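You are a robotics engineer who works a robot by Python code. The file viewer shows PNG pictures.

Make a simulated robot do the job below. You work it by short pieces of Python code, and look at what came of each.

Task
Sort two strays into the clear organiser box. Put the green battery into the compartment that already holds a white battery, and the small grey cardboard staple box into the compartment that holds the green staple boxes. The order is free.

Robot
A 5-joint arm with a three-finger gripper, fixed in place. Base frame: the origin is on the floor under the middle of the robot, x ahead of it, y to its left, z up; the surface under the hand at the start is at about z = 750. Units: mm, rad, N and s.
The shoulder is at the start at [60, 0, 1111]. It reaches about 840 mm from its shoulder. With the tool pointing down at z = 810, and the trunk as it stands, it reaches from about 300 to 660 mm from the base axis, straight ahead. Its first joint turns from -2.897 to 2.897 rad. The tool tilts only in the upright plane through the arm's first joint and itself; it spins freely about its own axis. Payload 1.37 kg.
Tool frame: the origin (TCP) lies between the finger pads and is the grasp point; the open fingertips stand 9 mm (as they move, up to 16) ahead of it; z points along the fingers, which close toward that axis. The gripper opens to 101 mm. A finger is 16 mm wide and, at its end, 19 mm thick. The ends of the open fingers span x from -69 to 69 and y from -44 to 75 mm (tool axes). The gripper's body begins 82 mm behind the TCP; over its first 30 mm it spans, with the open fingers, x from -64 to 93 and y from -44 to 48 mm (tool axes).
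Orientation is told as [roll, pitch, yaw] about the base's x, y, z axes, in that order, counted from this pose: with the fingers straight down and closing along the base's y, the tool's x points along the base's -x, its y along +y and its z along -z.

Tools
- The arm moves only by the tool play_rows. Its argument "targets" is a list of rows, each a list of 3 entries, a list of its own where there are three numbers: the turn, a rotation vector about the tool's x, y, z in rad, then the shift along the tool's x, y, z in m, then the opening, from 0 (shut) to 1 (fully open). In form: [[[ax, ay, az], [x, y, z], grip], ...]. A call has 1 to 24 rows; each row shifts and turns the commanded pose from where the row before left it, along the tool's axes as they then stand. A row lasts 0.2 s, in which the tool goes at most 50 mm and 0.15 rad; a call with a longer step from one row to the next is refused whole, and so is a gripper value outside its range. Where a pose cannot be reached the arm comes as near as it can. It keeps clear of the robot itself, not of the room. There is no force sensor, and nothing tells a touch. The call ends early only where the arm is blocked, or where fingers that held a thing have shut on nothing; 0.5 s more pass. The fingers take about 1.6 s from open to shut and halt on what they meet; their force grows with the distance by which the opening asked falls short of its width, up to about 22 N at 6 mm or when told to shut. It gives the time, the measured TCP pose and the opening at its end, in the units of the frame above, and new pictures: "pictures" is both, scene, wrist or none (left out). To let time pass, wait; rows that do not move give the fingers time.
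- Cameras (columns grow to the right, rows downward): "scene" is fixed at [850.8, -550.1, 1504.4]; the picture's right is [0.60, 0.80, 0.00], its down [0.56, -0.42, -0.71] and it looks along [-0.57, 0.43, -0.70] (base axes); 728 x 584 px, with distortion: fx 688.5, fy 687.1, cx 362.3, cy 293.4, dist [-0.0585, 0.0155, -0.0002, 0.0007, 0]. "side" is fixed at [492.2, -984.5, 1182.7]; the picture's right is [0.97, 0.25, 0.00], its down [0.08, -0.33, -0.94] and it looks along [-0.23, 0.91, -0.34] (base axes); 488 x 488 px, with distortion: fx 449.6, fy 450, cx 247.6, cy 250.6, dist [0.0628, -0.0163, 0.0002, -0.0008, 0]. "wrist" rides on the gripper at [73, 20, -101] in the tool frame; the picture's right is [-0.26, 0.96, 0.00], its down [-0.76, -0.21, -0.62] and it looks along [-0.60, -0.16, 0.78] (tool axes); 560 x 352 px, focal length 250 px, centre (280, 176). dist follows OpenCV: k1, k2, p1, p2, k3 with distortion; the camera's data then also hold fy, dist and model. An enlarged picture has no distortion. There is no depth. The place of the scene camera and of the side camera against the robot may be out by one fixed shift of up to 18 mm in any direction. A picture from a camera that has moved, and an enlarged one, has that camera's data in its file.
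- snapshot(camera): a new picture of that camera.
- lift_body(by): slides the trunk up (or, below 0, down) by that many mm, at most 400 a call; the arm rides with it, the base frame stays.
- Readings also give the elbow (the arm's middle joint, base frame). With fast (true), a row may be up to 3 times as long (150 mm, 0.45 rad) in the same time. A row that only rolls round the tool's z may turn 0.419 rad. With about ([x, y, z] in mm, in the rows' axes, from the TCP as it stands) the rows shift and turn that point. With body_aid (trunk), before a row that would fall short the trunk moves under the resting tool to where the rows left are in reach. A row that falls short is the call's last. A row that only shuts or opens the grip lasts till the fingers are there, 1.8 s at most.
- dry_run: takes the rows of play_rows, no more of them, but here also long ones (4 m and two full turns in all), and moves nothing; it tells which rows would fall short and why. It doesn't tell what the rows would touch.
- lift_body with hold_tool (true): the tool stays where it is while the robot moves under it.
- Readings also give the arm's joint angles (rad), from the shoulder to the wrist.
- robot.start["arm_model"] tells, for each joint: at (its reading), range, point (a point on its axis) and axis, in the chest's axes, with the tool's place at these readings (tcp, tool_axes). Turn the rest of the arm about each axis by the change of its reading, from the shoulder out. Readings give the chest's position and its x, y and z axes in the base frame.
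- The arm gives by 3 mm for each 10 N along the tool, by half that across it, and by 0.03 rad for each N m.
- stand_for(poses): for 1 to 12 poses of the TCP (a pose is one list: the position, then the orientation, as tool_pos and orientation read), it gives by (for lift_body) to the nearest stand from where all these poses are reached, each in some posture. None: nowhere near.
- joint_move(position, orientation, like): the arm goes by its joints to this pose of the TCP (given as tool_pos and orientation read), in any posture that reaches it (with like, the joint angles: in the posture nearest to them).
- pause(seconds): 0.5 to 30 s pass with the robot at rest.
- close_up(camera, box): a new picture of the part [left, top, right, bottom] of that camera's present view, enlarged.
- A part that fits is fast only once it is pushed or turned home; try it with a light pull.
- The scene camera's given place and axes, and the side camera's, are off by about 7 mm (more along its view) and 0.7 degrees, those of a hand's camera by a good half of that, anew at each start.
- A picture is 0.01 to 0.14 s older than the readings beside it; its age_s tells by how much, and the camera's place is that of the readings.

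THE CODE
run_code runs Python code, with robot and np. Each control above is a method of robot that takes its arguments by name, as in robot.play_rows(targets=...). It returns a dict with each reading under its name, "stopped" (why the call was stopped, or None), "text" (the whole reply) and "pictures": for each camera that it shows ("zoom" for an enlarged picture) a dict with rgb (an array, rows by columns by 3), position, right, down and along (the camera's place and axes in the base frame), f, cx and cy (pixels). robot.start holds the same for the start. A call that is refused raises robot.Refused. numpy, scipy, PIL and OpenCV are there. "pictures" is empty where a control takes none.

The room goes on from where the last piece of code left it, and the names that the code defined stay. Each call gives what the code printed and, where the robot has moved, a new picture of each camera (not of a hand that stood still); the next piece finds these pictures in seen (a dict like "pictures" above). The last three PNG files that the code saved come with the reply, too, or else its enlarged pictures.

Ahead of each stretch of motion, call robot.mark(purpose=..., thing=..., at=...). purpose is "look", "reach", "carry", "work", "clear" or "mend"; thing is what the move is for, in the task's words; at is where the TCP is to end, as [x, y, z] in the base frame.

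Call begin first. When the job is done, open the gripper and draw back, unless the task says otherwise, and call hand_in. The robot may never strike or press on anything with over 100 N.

Request:
begin()

```text
The code runs in /workdir/runs/start0.
t: 0.0
tool_pos: [393.0, -43.8, 1111.1]
orientation: [-0.001, 0.0, 0.0]
grip_width: 98.5
joint angles: [0.134, 0.154, 0.0, 1.906, 0.0, 1.082, -0.134]
elbow: [143.0, -12.3, 1441.9]
trunk travel left (down, up): [-510.0, 80.0]
chest position: [-0.6, 2.2, 1110.6]
chest axes: [[1.0, 0.0002, 0.0004], [-0.0002, 1.0, -0.0006], [-0.0004, 0.0006, 1.0]]
at 0 s; pictures: scene, wrist, side
```

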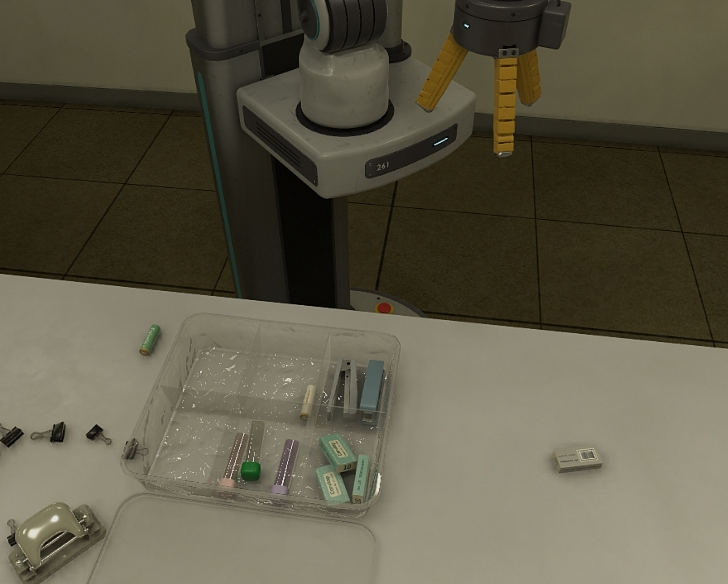

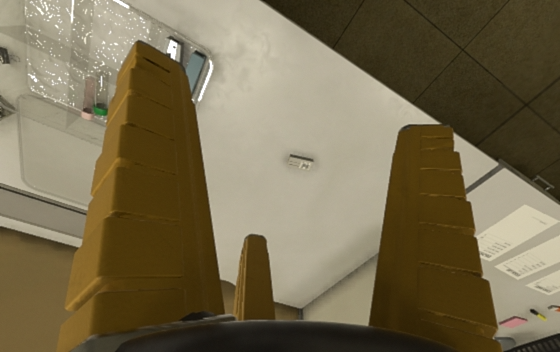

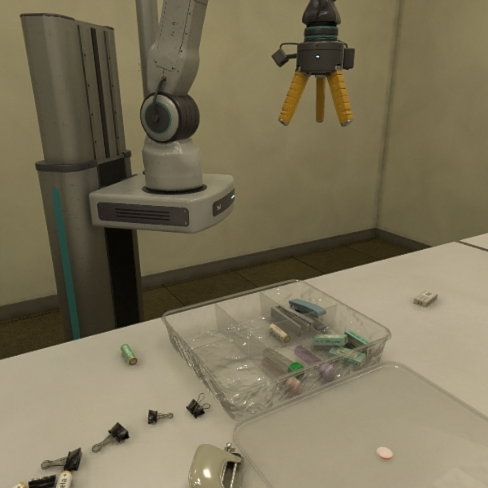

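```python
print(robot.start.keys())
print(robot.start['arm_model'])
print(robot.start['text'])
for k,v in robot.start['pictures'].items():
    print(k,{a:b for a,b in v.items() if a!='rgb'})
from PIL import Image
def cu(cam,box,name):
    r=robot.close_up(camera=cam,box=box)
    p=r['pictures']['zoom']
    Image.fromarray(p['rgb']).save(name)
    print(name,p['rgb'].shape,{a:b for a,b in p.items() if a!='rgb'})
    return p
z1=cu('scene',[110,290,420,540],'z1.png')
z2=cu('side',[150,260,410,440],'z2.png')
z3=cu('scene',[400,0,600,170],'z3.png')
```

```text
dict_keys(['stopped', 'text', 't', 'tool_pos', 'orientation', 'grip_width', 'joint angles', 'elbow', 'trunk travel left (down, up)', 'chest position', 'chest axes', 'pictures', 'arm_model'])
{'at': [0.13404, 0.15394, 0.0, 1.90538, 0.0, 1.08228, -0.13422], 'range': [[-2.86234, 2.86234], [-1.46608, 2.05949], [0.0, 0.0], [0.03491, 2.56563], [0.0, 0.0], [-2.00713, 2.00713], [-3.00197, 3.00197]], 'point': [[60.3, -0.6, -156.3], [60.4, -0.7, 0.1], [75.8, -2.8, 100.2], [146.1, -12.4, 328.4], [236.1, -24.5, 319.7], [392.7, -45.6, 235.7], [392.7, -45.5, 165.7]], 'axis': [[-0.0004, 0.0006, -1.0], [0.1336, 0.991, 0.0005], [0.0, 0.0, 0.0], [0.1336, 0.991, 0.0005], [0.0, 0.0, 0.0], [0.1336, 0.991, 0.0005], [-0.0005, 0.0006, -1.0]], 'slides': [False, False, False, False, False, False, False], 'tcp': [392.6, -45.4, 0.7], 'tool_axes': [[-1.0, -0.0002, 0.0005], [-0.0002, 1.0, 0.0006], [-0.0005, 0.0006, -1.0]]}
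t: 0.0
tool_pos: [393.0, -43.8, 1111.1]
orientation: [-0.001, 0.0, 0.0]
grip_width: 98.5
joint angles: [0.134, 0.154, 0.0, 1.906, 0.0, 1.082, -0.134]
elbow: [143.0, -12.3, 1441.9]
trunk travel left (down, up): [-510.0, 80.0]
chest position: [-0.6, 2.2, 1110.6]
chest axes: [[1.0, 0.0002, 0.0004], [-0.0002, 1.0, -0.0006], [-0.0004, 0.0006, 1.0]]
scene {'position': array([ 850.8, -550.1, 1504.4]), 'right': array([0.6011, 0.7991, 0.    ]), 'down': array([ 0.5599, -0.4212, -0.7136]), 'along': array([-0.5702,  0.429 , -0.7006]), 'f': 688.5, 'cx': 362.3, 'cy': 293.4, 'fy': 687.1, 'dist': array([-0.0585,  0.0155, -0.0002,  0.0007,  0.    ]), 'model': 'radial', 'age_s': 0.107}
wrist {'position': array([ 318.7,  -21.2, 1213.4]), 'right': array([ 0.265 ,  0.9643, -0.0017]), 'down': array([ 0.7567, -0.2069,  0.6203]), 'along': array([ 0.5977, -0.1657, -0.7844]), 'f': 250.5, 'cx': 280.0, 'cy': 176.0, 'age_s': 0.033}
side {'position': array([ 492.2, -984.5, 1182.7]), 'right': array([0.969 , 0.2473, 0.    ]), 'down': array([ 0.0839, -0.329 , -0.9406]), 'along': array([-0.2326,  0.9114, -0.3395]), 'f': 449.6, 'cx': 247.6, 'cy': 250.6, 'fy': 450.0, 'dist': array([ 0.0628, -0.0163,  0.0002, -0.0008,  0.    ]), 'model': 'radial', 'age_s': 0.084}
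z1.png (581, 728, 3) {'position': array([ 850.8, -550.1, 1504.4]), 'right': array([0.6011, 0.7991, 0.    ]), 'down': array([ 0.5599, -0.4212, -0.7136]), 'along': array([-0.5702,  0.429 , -0.7006]), 'f': 1572.7, 'cx': 590.4, 'cy': 7.7, 'age_s': 0.107}
z2.png (488, 488, 3) {'position': array([ 492.2, -984.5, 1182.7]), 'right': array([0.969 , 0.2473, 0.    ]), 'down': array([ 0.0839, -0.329 , -0.9406]), 'along': array([-0.2326,  0.9114, -0.3395]), 'f': 848.7, 'cx': 183.5, 'cy': 58.4, 'age_s': 0.084}
z3.png (581, 728, 3) {'position': array([ 850.8, -550.1, 1504.4]), 'right': array([0.6011, 0.7991, 0.    ]), 'down': array([ 0.5599, -0.4212, -0.7136]), 'along': array([-0.5702,  0.429 , -0.7006]), 'f': 2288.0, 'cx': -100.0, 'cy': 992.7, 'age_s': 0.107}
at 0 s; pictures: z1.png, z2.png, z3.png
```

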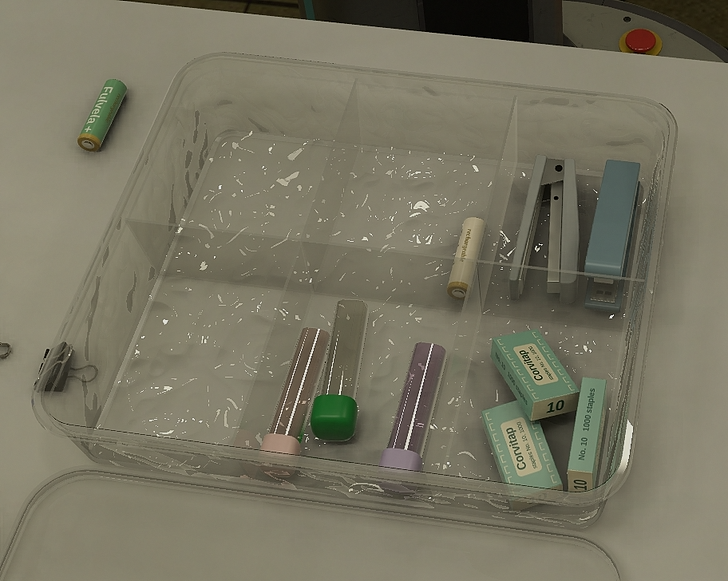

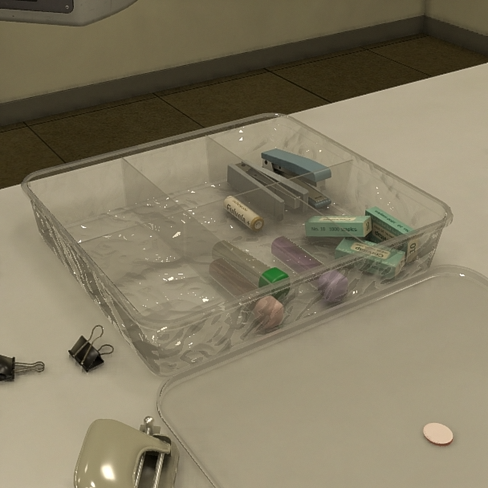

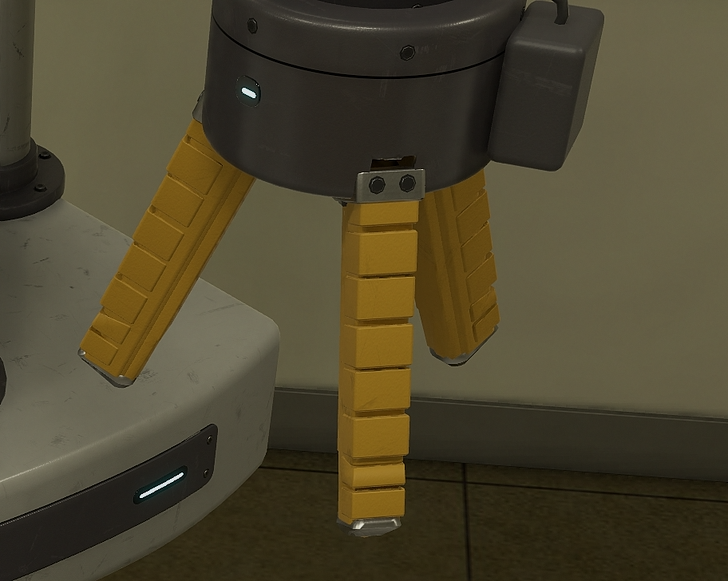

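```python
b1=cu('scene',[110,305,190,370],'z1.png')
b2=cu('side',[100,325,160,385],'z2.png')
s1=cu('scene',[535,425,625,495],'z3.png')
```

```text
z1.png (581, 728, 3) {'position': array([ 850.8, -550.1, 1504.4]), 'right': array([0.6011, 0.7991, 0.    ]), 'down': array([ 0.5599, -0.4212, -0.7136]), 'along': array([-0.5702,  0.429 , -0.7006]), 'f': 6080.2, 'cx': 2252.4, 'cy': -102.9, 'age_s': 0.107}
z2.png (488, 488, 3) {'position': array([ 492.2, -984.5, 1182.7]), 'right': array([0.969 , 0.2473, 0.    ]), 'down': array([ 0.0839, -0.329 , -0.9406]), 'along': array([-0.2326,  0.9114, -0.3395]), 'f': 3686.6, 'cx': 1199.9, 'cy': -603.9, 'age_s': 0.084}
z3.png (581, 728, 3) {'position': array([ 850.8, -550.1, 1504.4]), 'right': array([0.6011, 0.7991, 0.    ]), 'down': array([ 0.5599, -0.4212, -0.7136]), 'along': array([-0.5702,  0.429 , -0.7006]), 'f': 5427.8, 'cx': -1368.9, 'cy': -1038.9, 'age_s': 0.107}
at 0 s; pictures: z1.png, z2.png, z3.png
```

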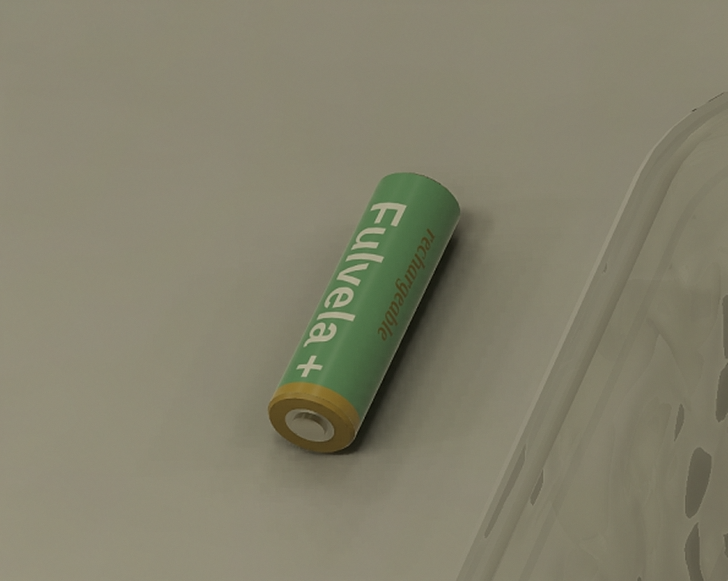

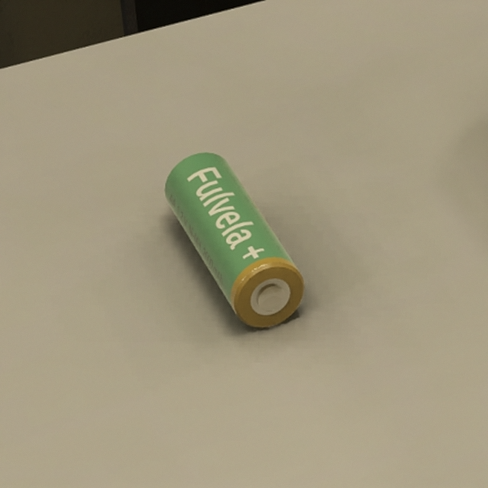

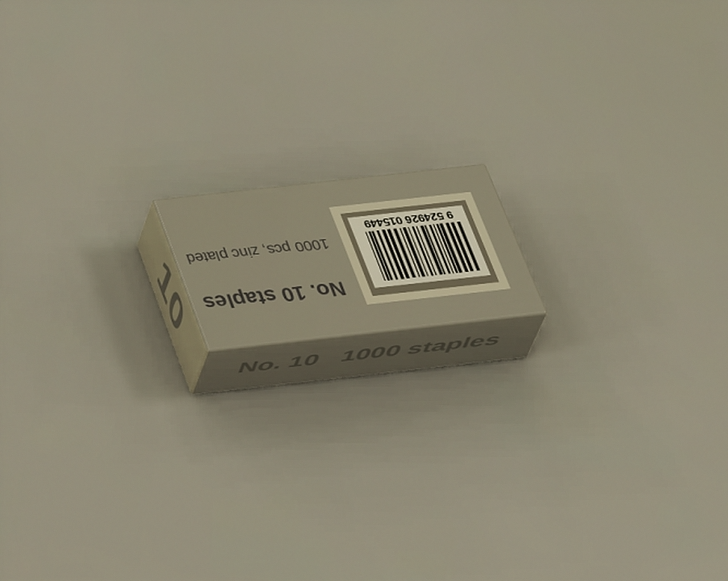

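```python
s2=cu('side',[395,270,455,330],'z1.png')
s3=cu('wrist',[260,135,340,190],'z2.png')
h2=cu('side',[250,20,380,150],'z3.png')
```

```text
z1.png (488, 488, 3) {'position': array([ 492.2, -984.5, 1182.7]), 'right': array([0.969 , 0.2473, 0.    ]), 'down': array([ 0.0839, -0.329 , -0.9406]), 'along': array([-0.2326,  0.9114, -0.3395]), 'f': 3686.6, 'cx': -1196.5, 'cy': -157.3, 'age_s': 0.084}
z2.png (352, 560, 3) {'position': array([ 318.7,  -21.2, 1213.4]), 'right': array([ 0.265 ,  0.9643, -0.0017]), 'down': array([ 0.7567, -0.2069,  0.6203]), 'along': array([ 0.5977, -0.1657, -0.7844]), 'f': 1603.0, 'cx': 152.0, 'cy': 262.4, 'age_s': 0.033}
z3.png (488, 488, 3) {'position': array([ 492.2, -984.5, 1182.7]), 'right': array([0.969 , 0.2473, 0.    ]), 'down': array([ 0.0839, -0.329 , -0.9406]), 'along': array([-0.2326,  0.9114, -0.3395]), 'f': 1700.6, 'cx': -9.3, 'cy': 861.9, 'age_s': 0.084}
at 0 s; pictures: z1.png, z2.png, z3.png
```

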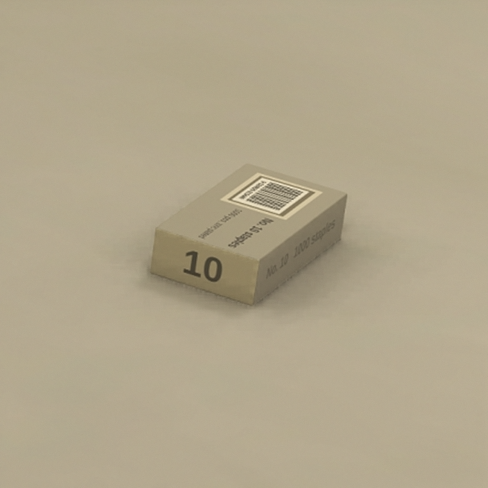

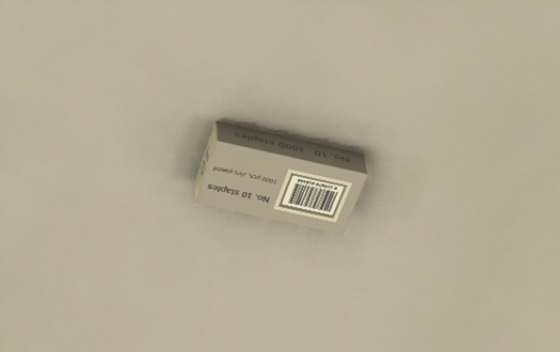

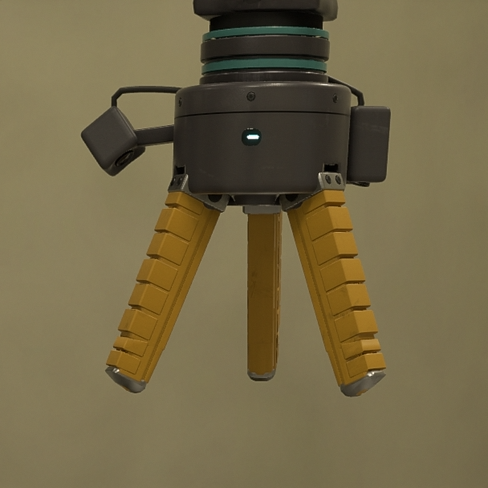

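```python
import cv2
def ray(p,uv):
    u,v=uv
    if 'dist' in p:
        K=np.array([[p['f'],0,p['cx']],[0,p['fy'],p['cy']],[0,0,1]])
        x,y=cv2.undistortPoints(np.array([[[u,v]]],float),K,np.array(p['dist']))[0,0]
    else:
        x,y=(u-p['cx'])/p['f'],(v-p['cy'])/p['f']
    d=p['along']+x*p['right']+y*p['down']
    return np.array(p['position'],float),d/np.linalg.norm(d)
def onz(p,uv,z):
    o,d=ray(p,uv); return o+d*(z-o[2])/d[2]
def tri(*obs):
    A=np.zeros((3,3));b=np.zeros(3);R=[]
    for p,uv in obs:
        o,d=ray(p,uv);M=np.eye(3)-np.outer(d,d);A+=M;b+=M@o;R.append((o,M))
    X=np.linalg.solve(A,b)
    return X,[round(float(np.linalg.norm(M@(X-o))),1) for o,M in R]
def proj(p,X):
    v=np.array(X,float)-p['position'];x,y,z=v@p['right'],v@p['down'],v@p['along']
    x/=z;y/=z
    if 'dist' in p:
        k1,k2,p1,p2,k3=p['dist'];r=x*x+y*y;s=1+k1*r+k2*r*r
        x,y=x*s+2*p1*x*y+p2*(r+2*x*x),y*s+p1*(r+2*y*y)+2*p2*x*y
    return np.array([p['cx']+p['f']*x,p['cy']+p.get('fy',p['f'])*y])
np.set_printoptions(precision=1,suppress=True)
# staple box top corners A(near robot,-y) B(near robot,+y) C(far,+y) D(far,-y)
sc={'A':(156,199),'B':(484,164),'C':(545,314),'D':(209,351)}
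sd={'A':(156,229),'B':(246,164),'C':(347,195),'D':(259,262)}
wr={'A':(218,140),'B':(367,174),'C':(343,233),'D':(194,202)}
for k in sc:
    print(k,tri((s1,sc[k]),(s2,sd[k])),tri((s1,sc[k]),(s3,wr[k])),tri((s2,sd[k]),(s3,wr[k])))
    print('   z=765',onz(s1,sc[k],765),onz(s2,sd[k],765),onz(s3,wr[k],765))
print('bat +',tri((b1,(309,426)),(b2,(271,297))),onz(b1,(309,426),757),onz(b2,(271,297),757))
print('bat - top',tri((b1,(424,175)),(b2,(197,154))))
print('led',tri((z3,(248,92)),(h2,(253,137))))
print('tipL',tri((z3,(105,372)),(h2,(126,381))))
print('tipR',tri((z3,(371,528)),(h2,(364,384))))
print('tipY',tri((z3,(463,352)),(h2,(261,377))))
```

```text
A (array([617. , -75.4, 770.4]), [1.2, 1.2]) (array([615.9, -77.9, 768.4]), [3.2, 3.2]) (array([613.6, -79.6, 771.8]), [2.1, 2.1])
   z=765 [616.5 -72.7 765. ] [617.8 -61.8 765. ] [615.6 -80.6 765. ]
B (array([643.6, -29.3, 770.8]), [1.5, 1.5]) (array([642.8, -32.2, 768.6]), [3.4, 3.4]) (array([639.8, -34.4, 772.5]), [2.1, 2.1])
   z=765 [643.4 -26.2 765. ] [644.7 -13.8 765. ] [642.6 -34.9 765. ]
C (array([666.8, -43.3, 770.9]), [1.5, 1.5]) (array([666. , -45.2, 767.7]), [3.2, 3.2]) (array([663. , -47.1, 771.9]), [2.4, 2.4])
   z=765 [666.7 -40.2 765. ] [668.4 -27.8 765. ] [665.4 -47.7 765. ]
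D (array([640.2, -89.6, 770.7]), [1.3, 1.3]) (array([639. , -92. , 768.1]), [3.4, 3.4]) (array([636.5, -93.6, 771.8]), [2.4, 2.4])
   z=765 [639.8 -86.8 765. ] [641.4 -75.5 765. ] [638.5 -94.8 765. ]
bat + (array([ 155.4, -416.7,  761.8]), [0.4, 0.4]) [ 151.5 -415.9  757. ] [ 151.1 -409.8  757. ]
bat - top (array([ 119.6, -379.4,  766.7]), [1.0, 1.0])
led (array([ 394.8,  -83.9, 1232.3]), [1.4, 1.4])
tipL (array([ 334.8,  -76.8, 1115.8]), [2.3, 2.3])
tipR (array([ 456.4,  -73.8, 1116.3]), [2.3, 2.3])
tipY (array([ 393.5,   35.4, 1111.6]), [2.0, 2.0])
at 0 s; pictures: none, as the robot has not moved
```

```python
o1=cu('scene',[235,310,415,450],'z1.png')
o2=cu('scene',[270,395,410,525],'z2.png')
o3=cu('side',[270,280,400,400],'z3.png')
```

```text
z1.png (581, 728, 3) {'position': array([ 850.8, -550.1, 1504.4]), 'right': array([0.6, 0.8, 0. ]), 'down': array([ 0.6, -0.4, -0.7]), 'along': array([-0.6,  0.4, -0.7]), 'f': 2771.3, 'cx': 515.2, 'cy': -60.4, 'age_s': 0.107}
z2.png (581, 728, 3) {'position': array([ 850.8, -550.1, 1504.4]), 'right': array([0.6, 0.8, 0. ]), 'down': array([ 0.6, -0.4, -0.7]), 'along': array([-0.6,  0.4, -0.7]), 'f': 3032.4, 'cx': 463.2, 'cy': -449.4, 'age_s': 0.107}
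z3.png (488, 488, 3) {'position': array([ 492.2, -984.5, 1182.7]), 'right': array([1. , 0.2, 0. ]), 'down': array([ 0.1, -0.3, -0.9]), 'along': array([-0.2,  0.9, -0.3]), 'f': 1698.4, 'cx': -84.1, 'cy': -91.2, 'age_s': 0.084}
at 0 s; pictures: z1.png, z2.png, z3.png
```

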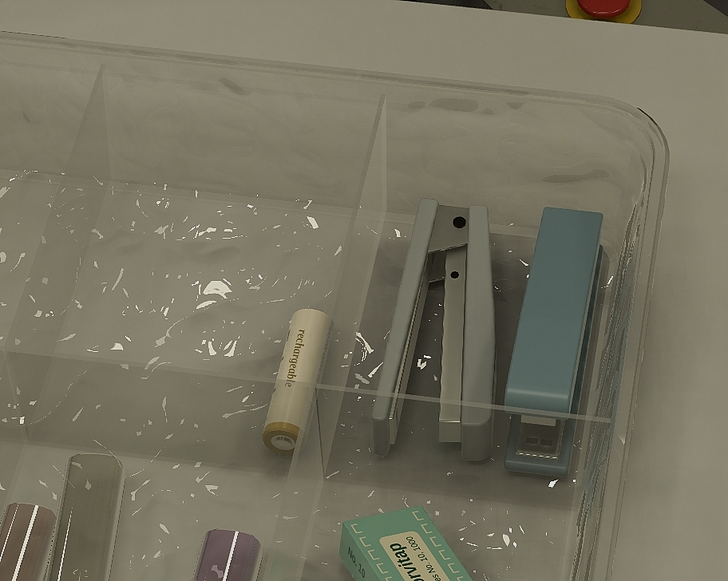

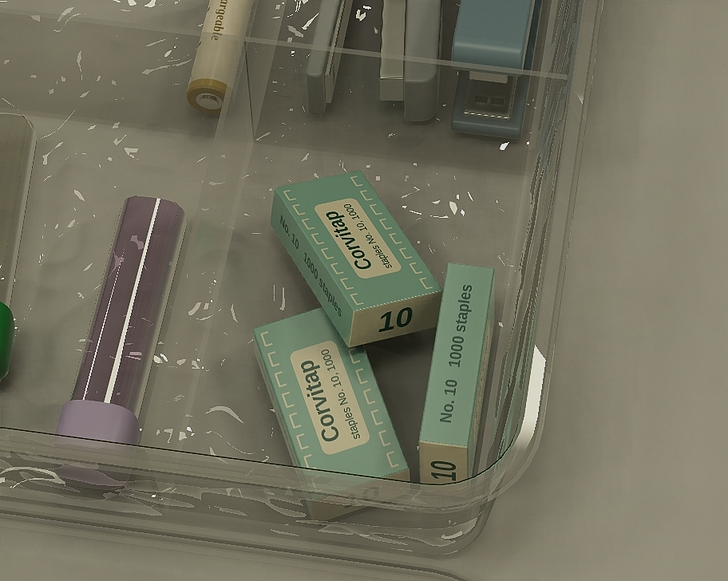

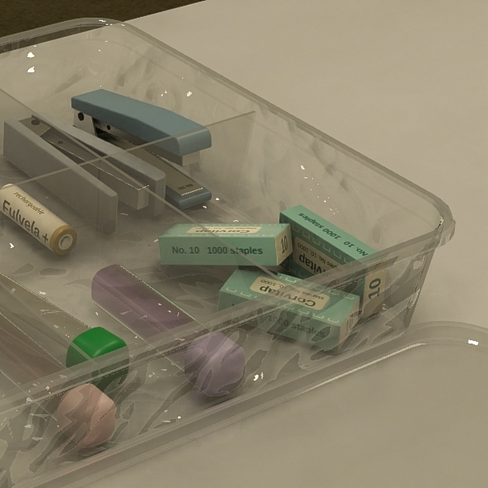

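```python
o4=cu('side',[190,270,320,390],'z1.png')
o5=cu('side',[155,295,290,430],'z2.png')
o6=cu('wrist',[0,0,230,140],'z3.png')
```

```text
z1.png (488, 488, 3) {'position': array([ 492.2, -984.5, 1182.7]), 'right': array([1. , 0.2, 0. ]), 'down': array([ 0.1, -0.3, -0.9]), 'along': array([-0.2,  0.9, -0.3]), 'f': 1691.1, 'cx': 216.1, 'cy': -52.8, 'age_s': 0.084}
z2.png (488, 488, 3) {'position': array([ 492.2, -984.5, 1182.7]), 'right': array([1. , 0.2, 0. ]), 'down': array([ 0.1, -0.3, -0.9]), 'along': array([-0.2,  0.9, -0.3]), 'f': 1629.8, 'cx': 334.3, 'cy': -157.9, 'age_s': 0.084}
z3.png (352, 560, 3) {'position': array([ 318.7,  -21.2, 1213.4]), 'right': array([ 0.3,  1. , -0. ]), 'down': array([ 0.8, -0.2,  0.6]), 'along': array([ 0.6, -0.2, -0.8]), 'f': 609.9, 'cx': 681.7, 'cy': 428.5, 'age_s': 0.033}
at 0 s; pictures: z1.png, z2.png, z3.png
```

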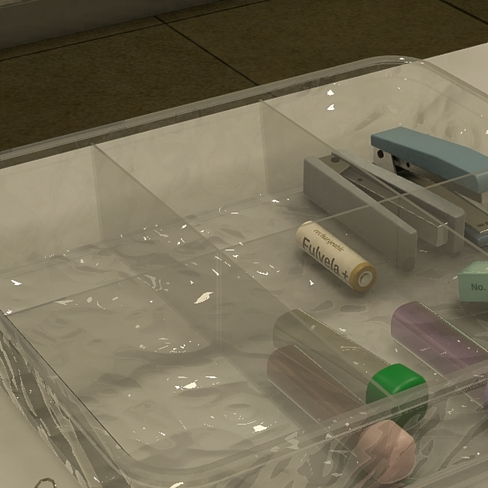

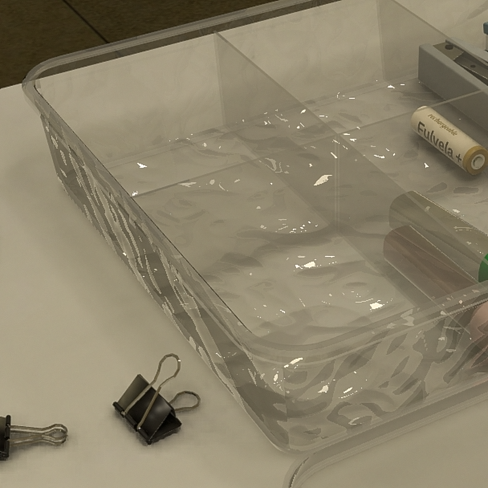

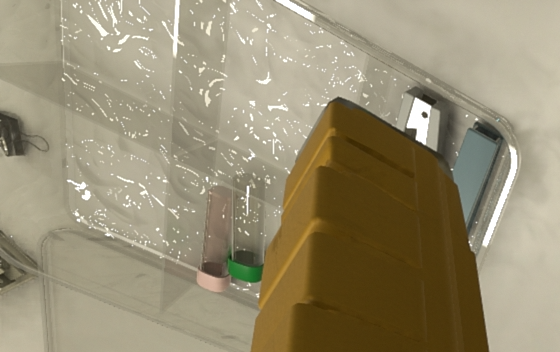

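```python
P={}
def T(n,*o):
    X,e=tri(*o);P[n]=X;print(n,X,e)
T('d1_back_top',(o1,(102,64)),(o4,(94,145)))
T('d2_back_top',(o1,(385,94)),(o4,(262,100)))
T('long_right_top',(o1,(611,420)),(o3,(254,112)))
T('long_left_top',(z1,(127,219)),(o5,(132,197)))
T('d1_cross',(z1,(303,243)),(o4,(219,255)))
T('white+',(o1,(283,441)),(o4,(366,279)))
T('g1 a',(o2,(273,187)),(o3,(160,237)))
T('g1 c',(o2,(441,291)),(o3,(291,224)))
T('g1 d',(o2,(353,312)),(o3,(277,236)))
T('g2 a',(o2,(254,328)),(o3,(219,290)))
T('g3 a',(o2,(448,264)),(o3,(280,212)))
T('g3 b',(o2,(493,267)),(o3,(301,205)))
T('g3 d',(o2,(420,442)),(o3,(366,274)))
for n,uv in dict(bl=(200,53),br=(660,95),r1=(677,130),r2=(634,440),f1=(590,503),f2=(70,432),l1=(35,390),l2=(175,80)).items():
    print(n,onz(z1,uv,818))
```

```text
d1_back_top [ 248.9 -274.1  809.4] [0.2, 0.2]
d2_back_top [ 318.1 -204.6  809.8] [0.4, 0.4]
long_right_top [ 468.6 -226.4  810.1] [1.0, 1.0]
long_left_top [ 263.5 -430.4  809.4] [0.7, 0.7]
d1_cross [ 334.8 -359.9  807.5] [1.0, 1.0]
white+ [ 389.2 -296.   767.2] [0.2, 0.2]
g1 a [ 432.9 -302.6  780.1] [0.2, 0.2]
g1 c [ 490.4 -286.7  785.9] [0.7, 0.7]
g1 d [ 485.1 -311.9  793.3] [0.8, 0.8]
g2 a [ 462.5 -329.7  773.2] [0.8, 0.8]
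g3 a [ 485.3 -280.7  787.7] [1.0, 1.0]
g3 b [ 494.1 -271.7  787.9] [0.6, 0.6]
g3 d [ 523.2 -317.7  784.1] [0.1, 0.1]
bl [ 181.4 -342.1  818. ]
br [ 375.5 -141.2  818. ]
r1 [ 402.7 -150.4  818. ]
r2 [ 544.9 -293.4  818. ]
f1 [ 558.5 -330.4  818. ]
f2 [ 375.8 -510.9  818. ]
l1 [ 343.2 -515.2  818. ]
l2 [ 192.6 -364.3  818. ]
at 0 s; pictures: none, as the robot has not moved
```

```python
p1=cu('scene',[300,425,395,515],'z1.png')
p2=cu('side',[305,310,380,385],'z2.png')
d=np.radians
print(robot.stand_for(poses=[[648,-66,764,0,0,d(60)],[467,-283,790,0,0,d(45)],[137,-398,764,0,0,d(-45)],[318,-283,770,0,0,d(-45)]])['text'])
print(robot.stand_for(poses=[[632,-57,764,0,0,d(-120)]])['text'])
```

```text
z1.png (581, 728, 3) {'position': array([ 850.8, -550.1, 1504.4]), 'right': array([0.6, 0.8, 0. ]), 'down': array([ 0.6, -0.4, -0.7]), 'along': array([-0.6,  0.4, -0.7]), 'f': 4380.1, 'cx': 459.1, 'cy': -841.1, 'age_s': 0.107}
z2.png (488, 488, 3) {'position': array([ 492.2, -984.5, 1182.7]), 'right': array([1. , 0.2, 0. ]), 'down': array([ 0.1, -0.3, -0.9]), 'along': array([-0.2,  0.9, -0.3]), 'f': 2943.7, 'cx': -373.8, 'cy': -385.8, 'age_s': 0.084}
by: None
by: None
at 0 s; pictures: scene, wrist, side, z1.png, z2.png
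```

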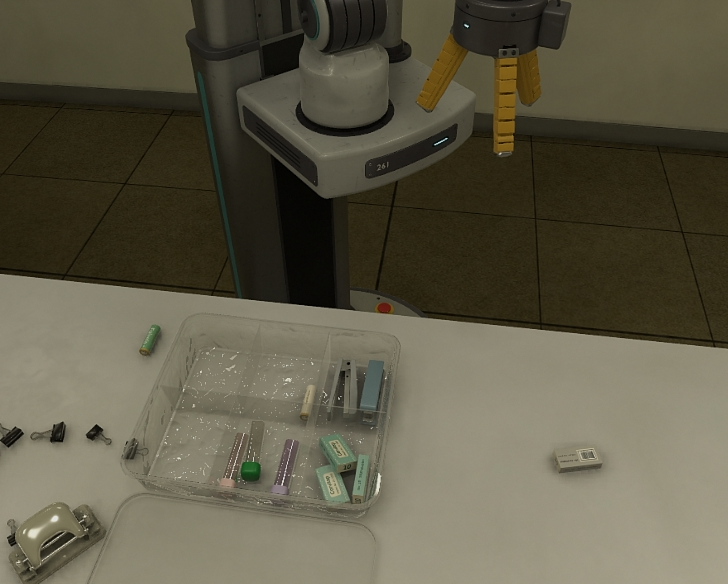

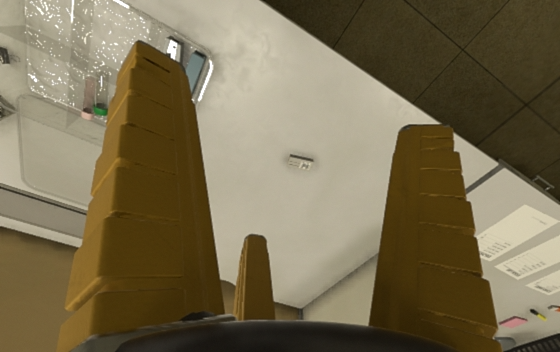

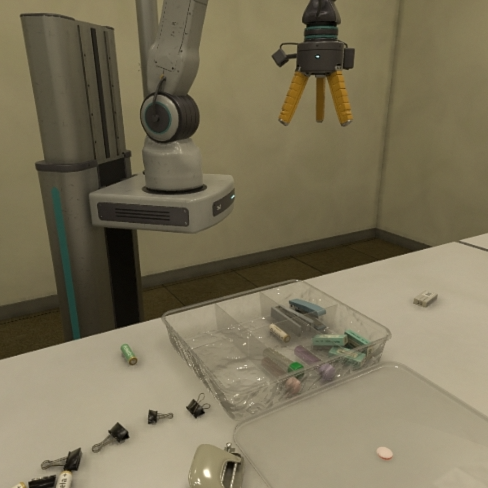

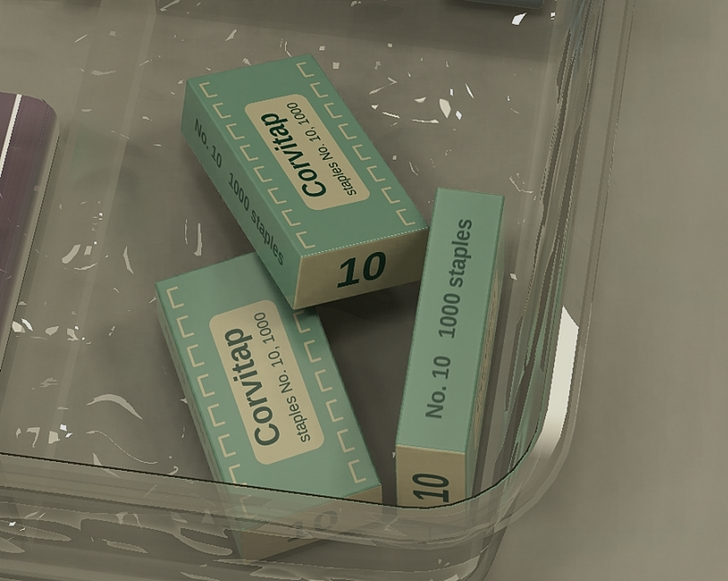

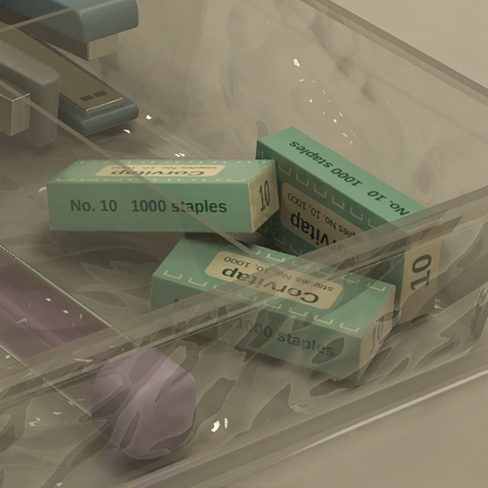

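```python
from scipy.spatial.transform import Rotation as Rot
R0=np.diag([-1.,1,-1])
def Rof(o): return Rot.from_euler('xyz',o).as_matrix()@R0
def oof(R): return Rot.from_matrix(R@R0.T).as_euler('xyz')
SH=np.array([59.7,1.6])
def Rpose(p,yaw,lean=0.):
    r=np.array([p[0]-SH[0],p[1]-SH[1],0]);r/=np.linalg.norm(r)
    ax=np.cross([0,0,-1.],r)
    return Rot.from_rotvec(ax*lean).as_matrix()@Rof([0,0,yaw])
def rows_from(p,R,poses):
    rows=[]
    for q,Q,g in poses:
        rows.append([Rot.from_matrix(R.T@Q).as_rotvec().tolist(),(R.T@(np.array(q)-p)/1000).tolist(),float(g)])
        p,R=np.array(q,float),Q
    return rows
p0=np.array(robot.start['tool_pos']);Rs=Rof(robot.start['orientation'])
for q,yaw,lean in [([648,-66,766],60,0),([632,-57,766],-120,0),([648,-66,766],60,4),([467,-283,790],45,0),([137,-398,766],-45,0),([318,-283,770],-45,0)]:
    Q=Rpose(q,d(yaw),d(lean))
    print(q,yaw,lean,robot.stand_for(poses=[list(q)+oof(Q).tolist()])['text'])
    print(robot.dry_run(targets=rows_from(p0,Rs,[(q,Q,1)]))['text'])
def uv(X): return np.array([(X[0]+X[1])/2**.5,(X[0]-X[1])/2**.5,X[2]])
def xy(U): return np.array([(U[0]+U[1])/2**.5,(U[0]-U[1])/2**.5,U[2]])
for n,a,b in [('g1a',(187,81),(48,182)),('g1b',(311,54),(79,160)),('g1c',(429,227),(276,159)),('g1d',(301,257),(250,181)),('g1d_bot',(294,309),(252,232)),('g1a_bot',(182,132),(50,231)),
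  ('g2a',(156,284),(152,273)),('g2c',(381,486),(396,288)),('g2d_bot',(243,562),(359,386)),('g3a',(438,188),(257,141)),('g3b',(504,196),(292,127)),('g3d',(397,446),(406,248))]:
    X,e=tri((p1,a),(p2,b));P[n]=X;print(n,uv(X),e)
```

```text
[648, -66, 766] 60 0 by: None
every row is in reach
[632, -57, 766] -120 0 by: None
every row is in reach
[648, -66, 766] 60 4 by: None
every row is in reach
[467, -283, 790] 45 0 by: -100.0
every row is in reach
[137, -398, 766] -45 0 by: 0.0
every row is in reach
[318, -283, 770] -45 0 by: 0.0
every row is in reach
g1a [ 92.4 519.8 779.8] [0.8, 0.8]
g1b [114.4 505.8 772.9] [0.7, 0.7]
g1c [144.4 549.1 786. ] [0.8, 0.8]
g1d [122.5 562.9 793. ] [0.9, 0.9]
g1d_bot [121.4 566.2 780.2] [0.9, 0.9]
g1a_bot [ 91.4 523.  766.9] [0.9, 0.9]
g2a [ 93.8 560.8 773.9] [1.1, 1.1]
g2c [142.4 596.2 773.5] [0.7, 0.7]
g2d_bot [118.8 608.5 760.8] [0.0, 0.0]
g3a [144.9 541.2 787.2] [0.8, 0.8]
g3b [157.4 541.2 787.6] [1.1, 1.1]
g3d [145.4 594.4 783.8] [0.2, 0.2]
at 0 s; pictures: scene, wrist, side
```

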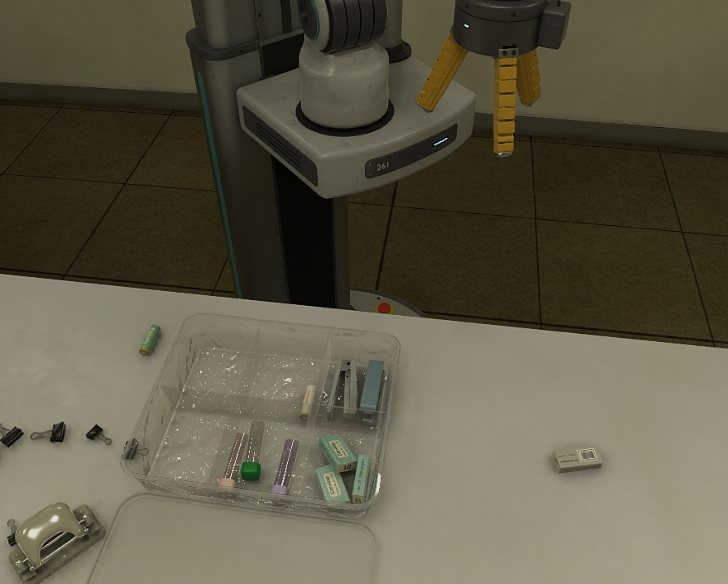

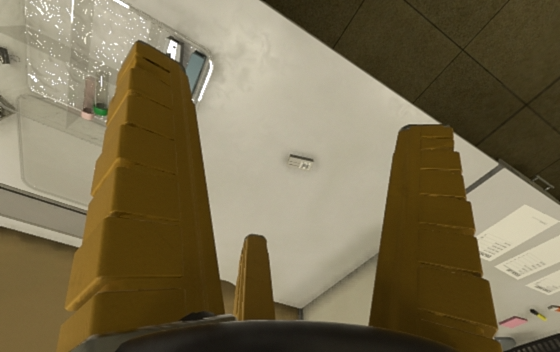

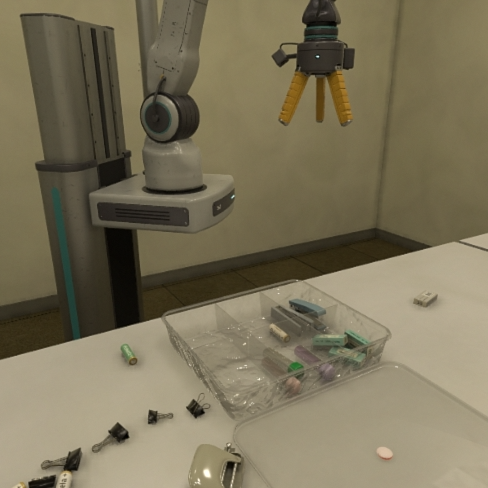

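```python
np.set_printoptions(precision=2,suppress=True)
cur=dict(p=p0.copy(),yaw=0.,lean=0.,g=1.,R=Rof([0,0,0]))
from math import comb
def plan(ctrl,yaw,lean,g,n,turn=(0,1),gr=(0,0.7),st=None):
    st=st or cur
    C=np.array([st['p']]+[np.array(c,float) for c in ctrl]);m=len(C)-1
    ts=np.linspace(0,1,400)
    B=sum(comb(m,i)*(ts**i*(1-ts)**(m-i))[:,None]*C[i] for i in range(m+1))
    L=np.r_[0,np.cumsum(np.linalg.norm(np.diff(B,axis=0),axis=1))]
    w=np.sin(np.pi*(np.arange(n)+.5)/n)**.6;S=np.cumsum(w)/w.sum()
    out=[]
    for s in S:
        q=np.array([np.interp(s*L[-1],L,B[:,k]) for k in range(3)])
        a=np.clip((s-turn[0])/(turn[1]-turn[0]),0,1);b=np.clip((s-gr[0])/(gr[1]-gr[0]),0,1)
        y=st['yaw']+a*(yaw-st['yaw']);l=st['lean']+a*(lean-st['lean'])
        out.append(dict(p=q,yaw=y,lean=l,g=st['g']+b*(g-st['g']),R=Rpose(q,y,l)))
    return out
def rows_of(pl): return rows_from(cur['p'],cur['R'],[(s['p'],s['R'],s['g']) for s in pl])
def check(pl):
    rows=rows_of(pl)
    print('max step',max(np.linalg.norm(r[1]) for r in rows),max(np.linalg.norm(r[0]) for r in rows))
    t=robot.dry_run(targets=rows)['text'];print(t);return 'every row is in reach' in t
def go(pl):
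    global cur,last
    last=robot.play_rows(targets=rows_of(pl));cur=dict(pl[-1]);print(last['text'],'\nstopped',last['stopped'],'cmd',cur['p'],oof(cur['R']));return last
pl=plan([[560,-60,1010],[647,-68,900],[647,-68,812]],d(60),0,0.64,12,turn=(0,.9))
if check(pl):
    robot.mark(purpose='reach',thing='small grey cardboard staple box',at=[647,-68,812])
    r1=go(pl)
```

```text
max step 0.04591679293135333 0.13100840461697763
every row is in reach
t: 3.5
tool_pos: [647.1, -68.5, 813.7]
orientation: [0.0, 0.002, 1.048]
grip_width: 63.2
joint angles: [0.117, 1.401, 0.0, 0.627, 0.0, 1.115, -1.164]
elbow: [397.4, -37.5, 1132.6]
joints allow a turn about the tool's z of: [4.014, -1.745]
trunk travel left (down, up): [-510.0, 80.0]
chest position: [-0.4, 0.6, 1111.2]
chest axes: [[1.0, 0.0, -0.0006], [0.0, 1.0, -0.0005], [0.0006, 0.0005, 1.0]] 
stopped None cmd [647. -68. 812.] [0.   0.   1.05]
at 4 s; pictures: scene, wrist, side
```

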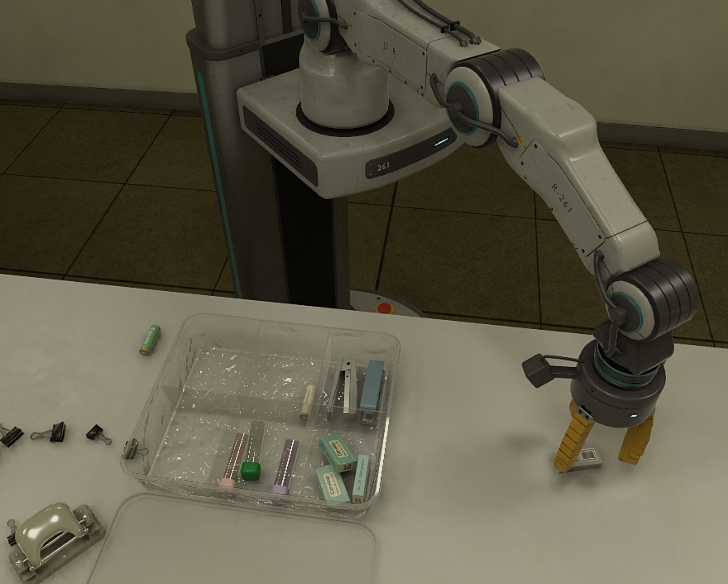

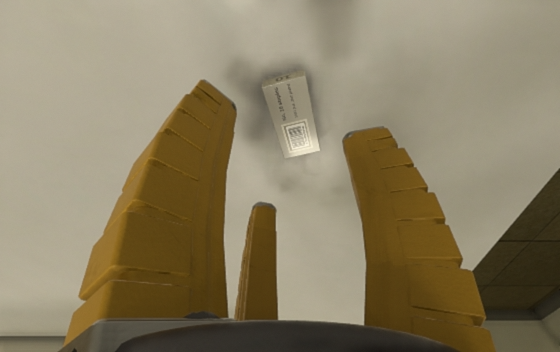

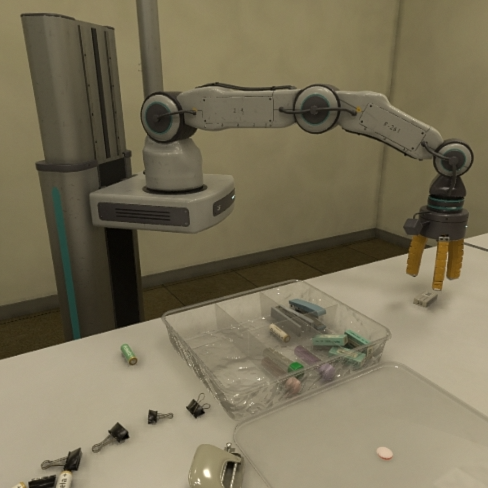

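```python
def cu(cam,box,name):
    p=robot.close_up(camera=cam,box=box)['pictures']['zoom']
    Image.fromarray(p['rgb']).save(name);return p
a1=cu('scene',[535,380,675,490],'z1.png')
a2=cu('side',[390,222,480,312],'z2.png')
a3=cu('wrist',[180,55,420,220],'z3.png')
print({k:v for k,v in a3.items() if k!='rgb'})
```

```text
{'position': array([ 593.3, -120.9,  915.9]), 'right': array([-0.7 ,  0.71,  0.  ]), 'down': array([0.56, 0.55, 0.62]), 'along': array([ 0.44,  0.44, -0.78]), 'f': 534.3, 'cx': 237.3, 'cy': 258.1, 'age_s': 0.038}
at 4 s; pictures: z1.png, z2.png, z3.png
```

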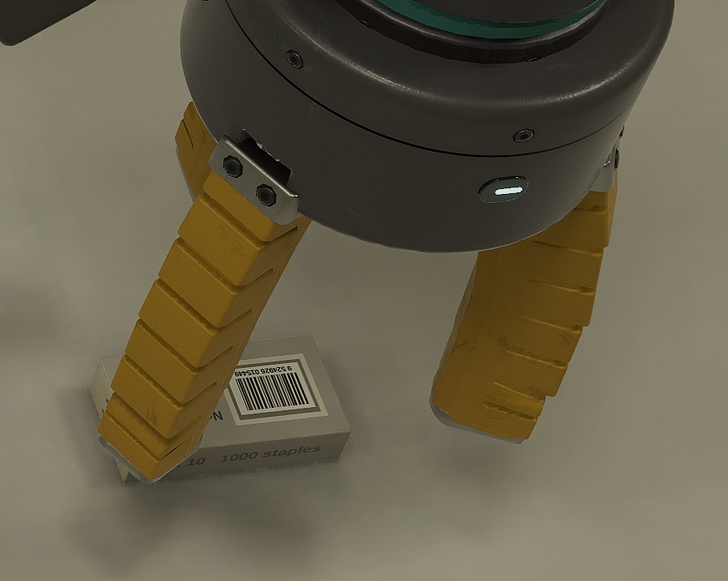

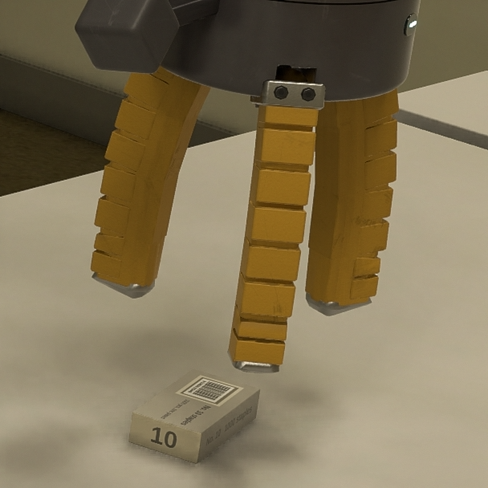

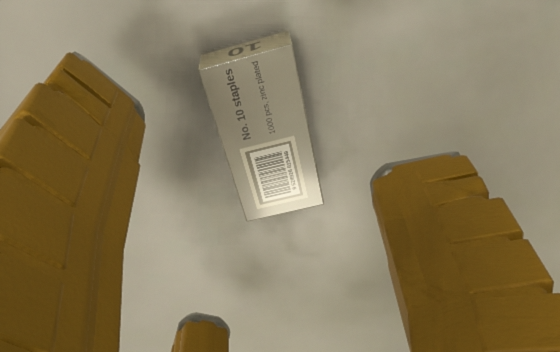

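```python
a4=cu('side',[400,255,470,325],'z1.png')
a5=cu('wrist',[225,60,385,165],'z2.png')
a6=cu('scene',[545,400,660,485],'z3.png')
for n,p in [('z1.png',a4),('z3.png',a6)]:
    im=(255*(p['rgb']/255.)**0.7).astype('uint8');Image.fromarray(im).resize((im.shape[1]*2,im.shape[0]*2),Image.LANCZOS).save(n)
Image.fromarray(a5['rgb']).resize((1120,704),Image.LANCZOS).save('z2.png')
```

```text
at 4 s; pictures: z1.png, z3.png, z2.png
```

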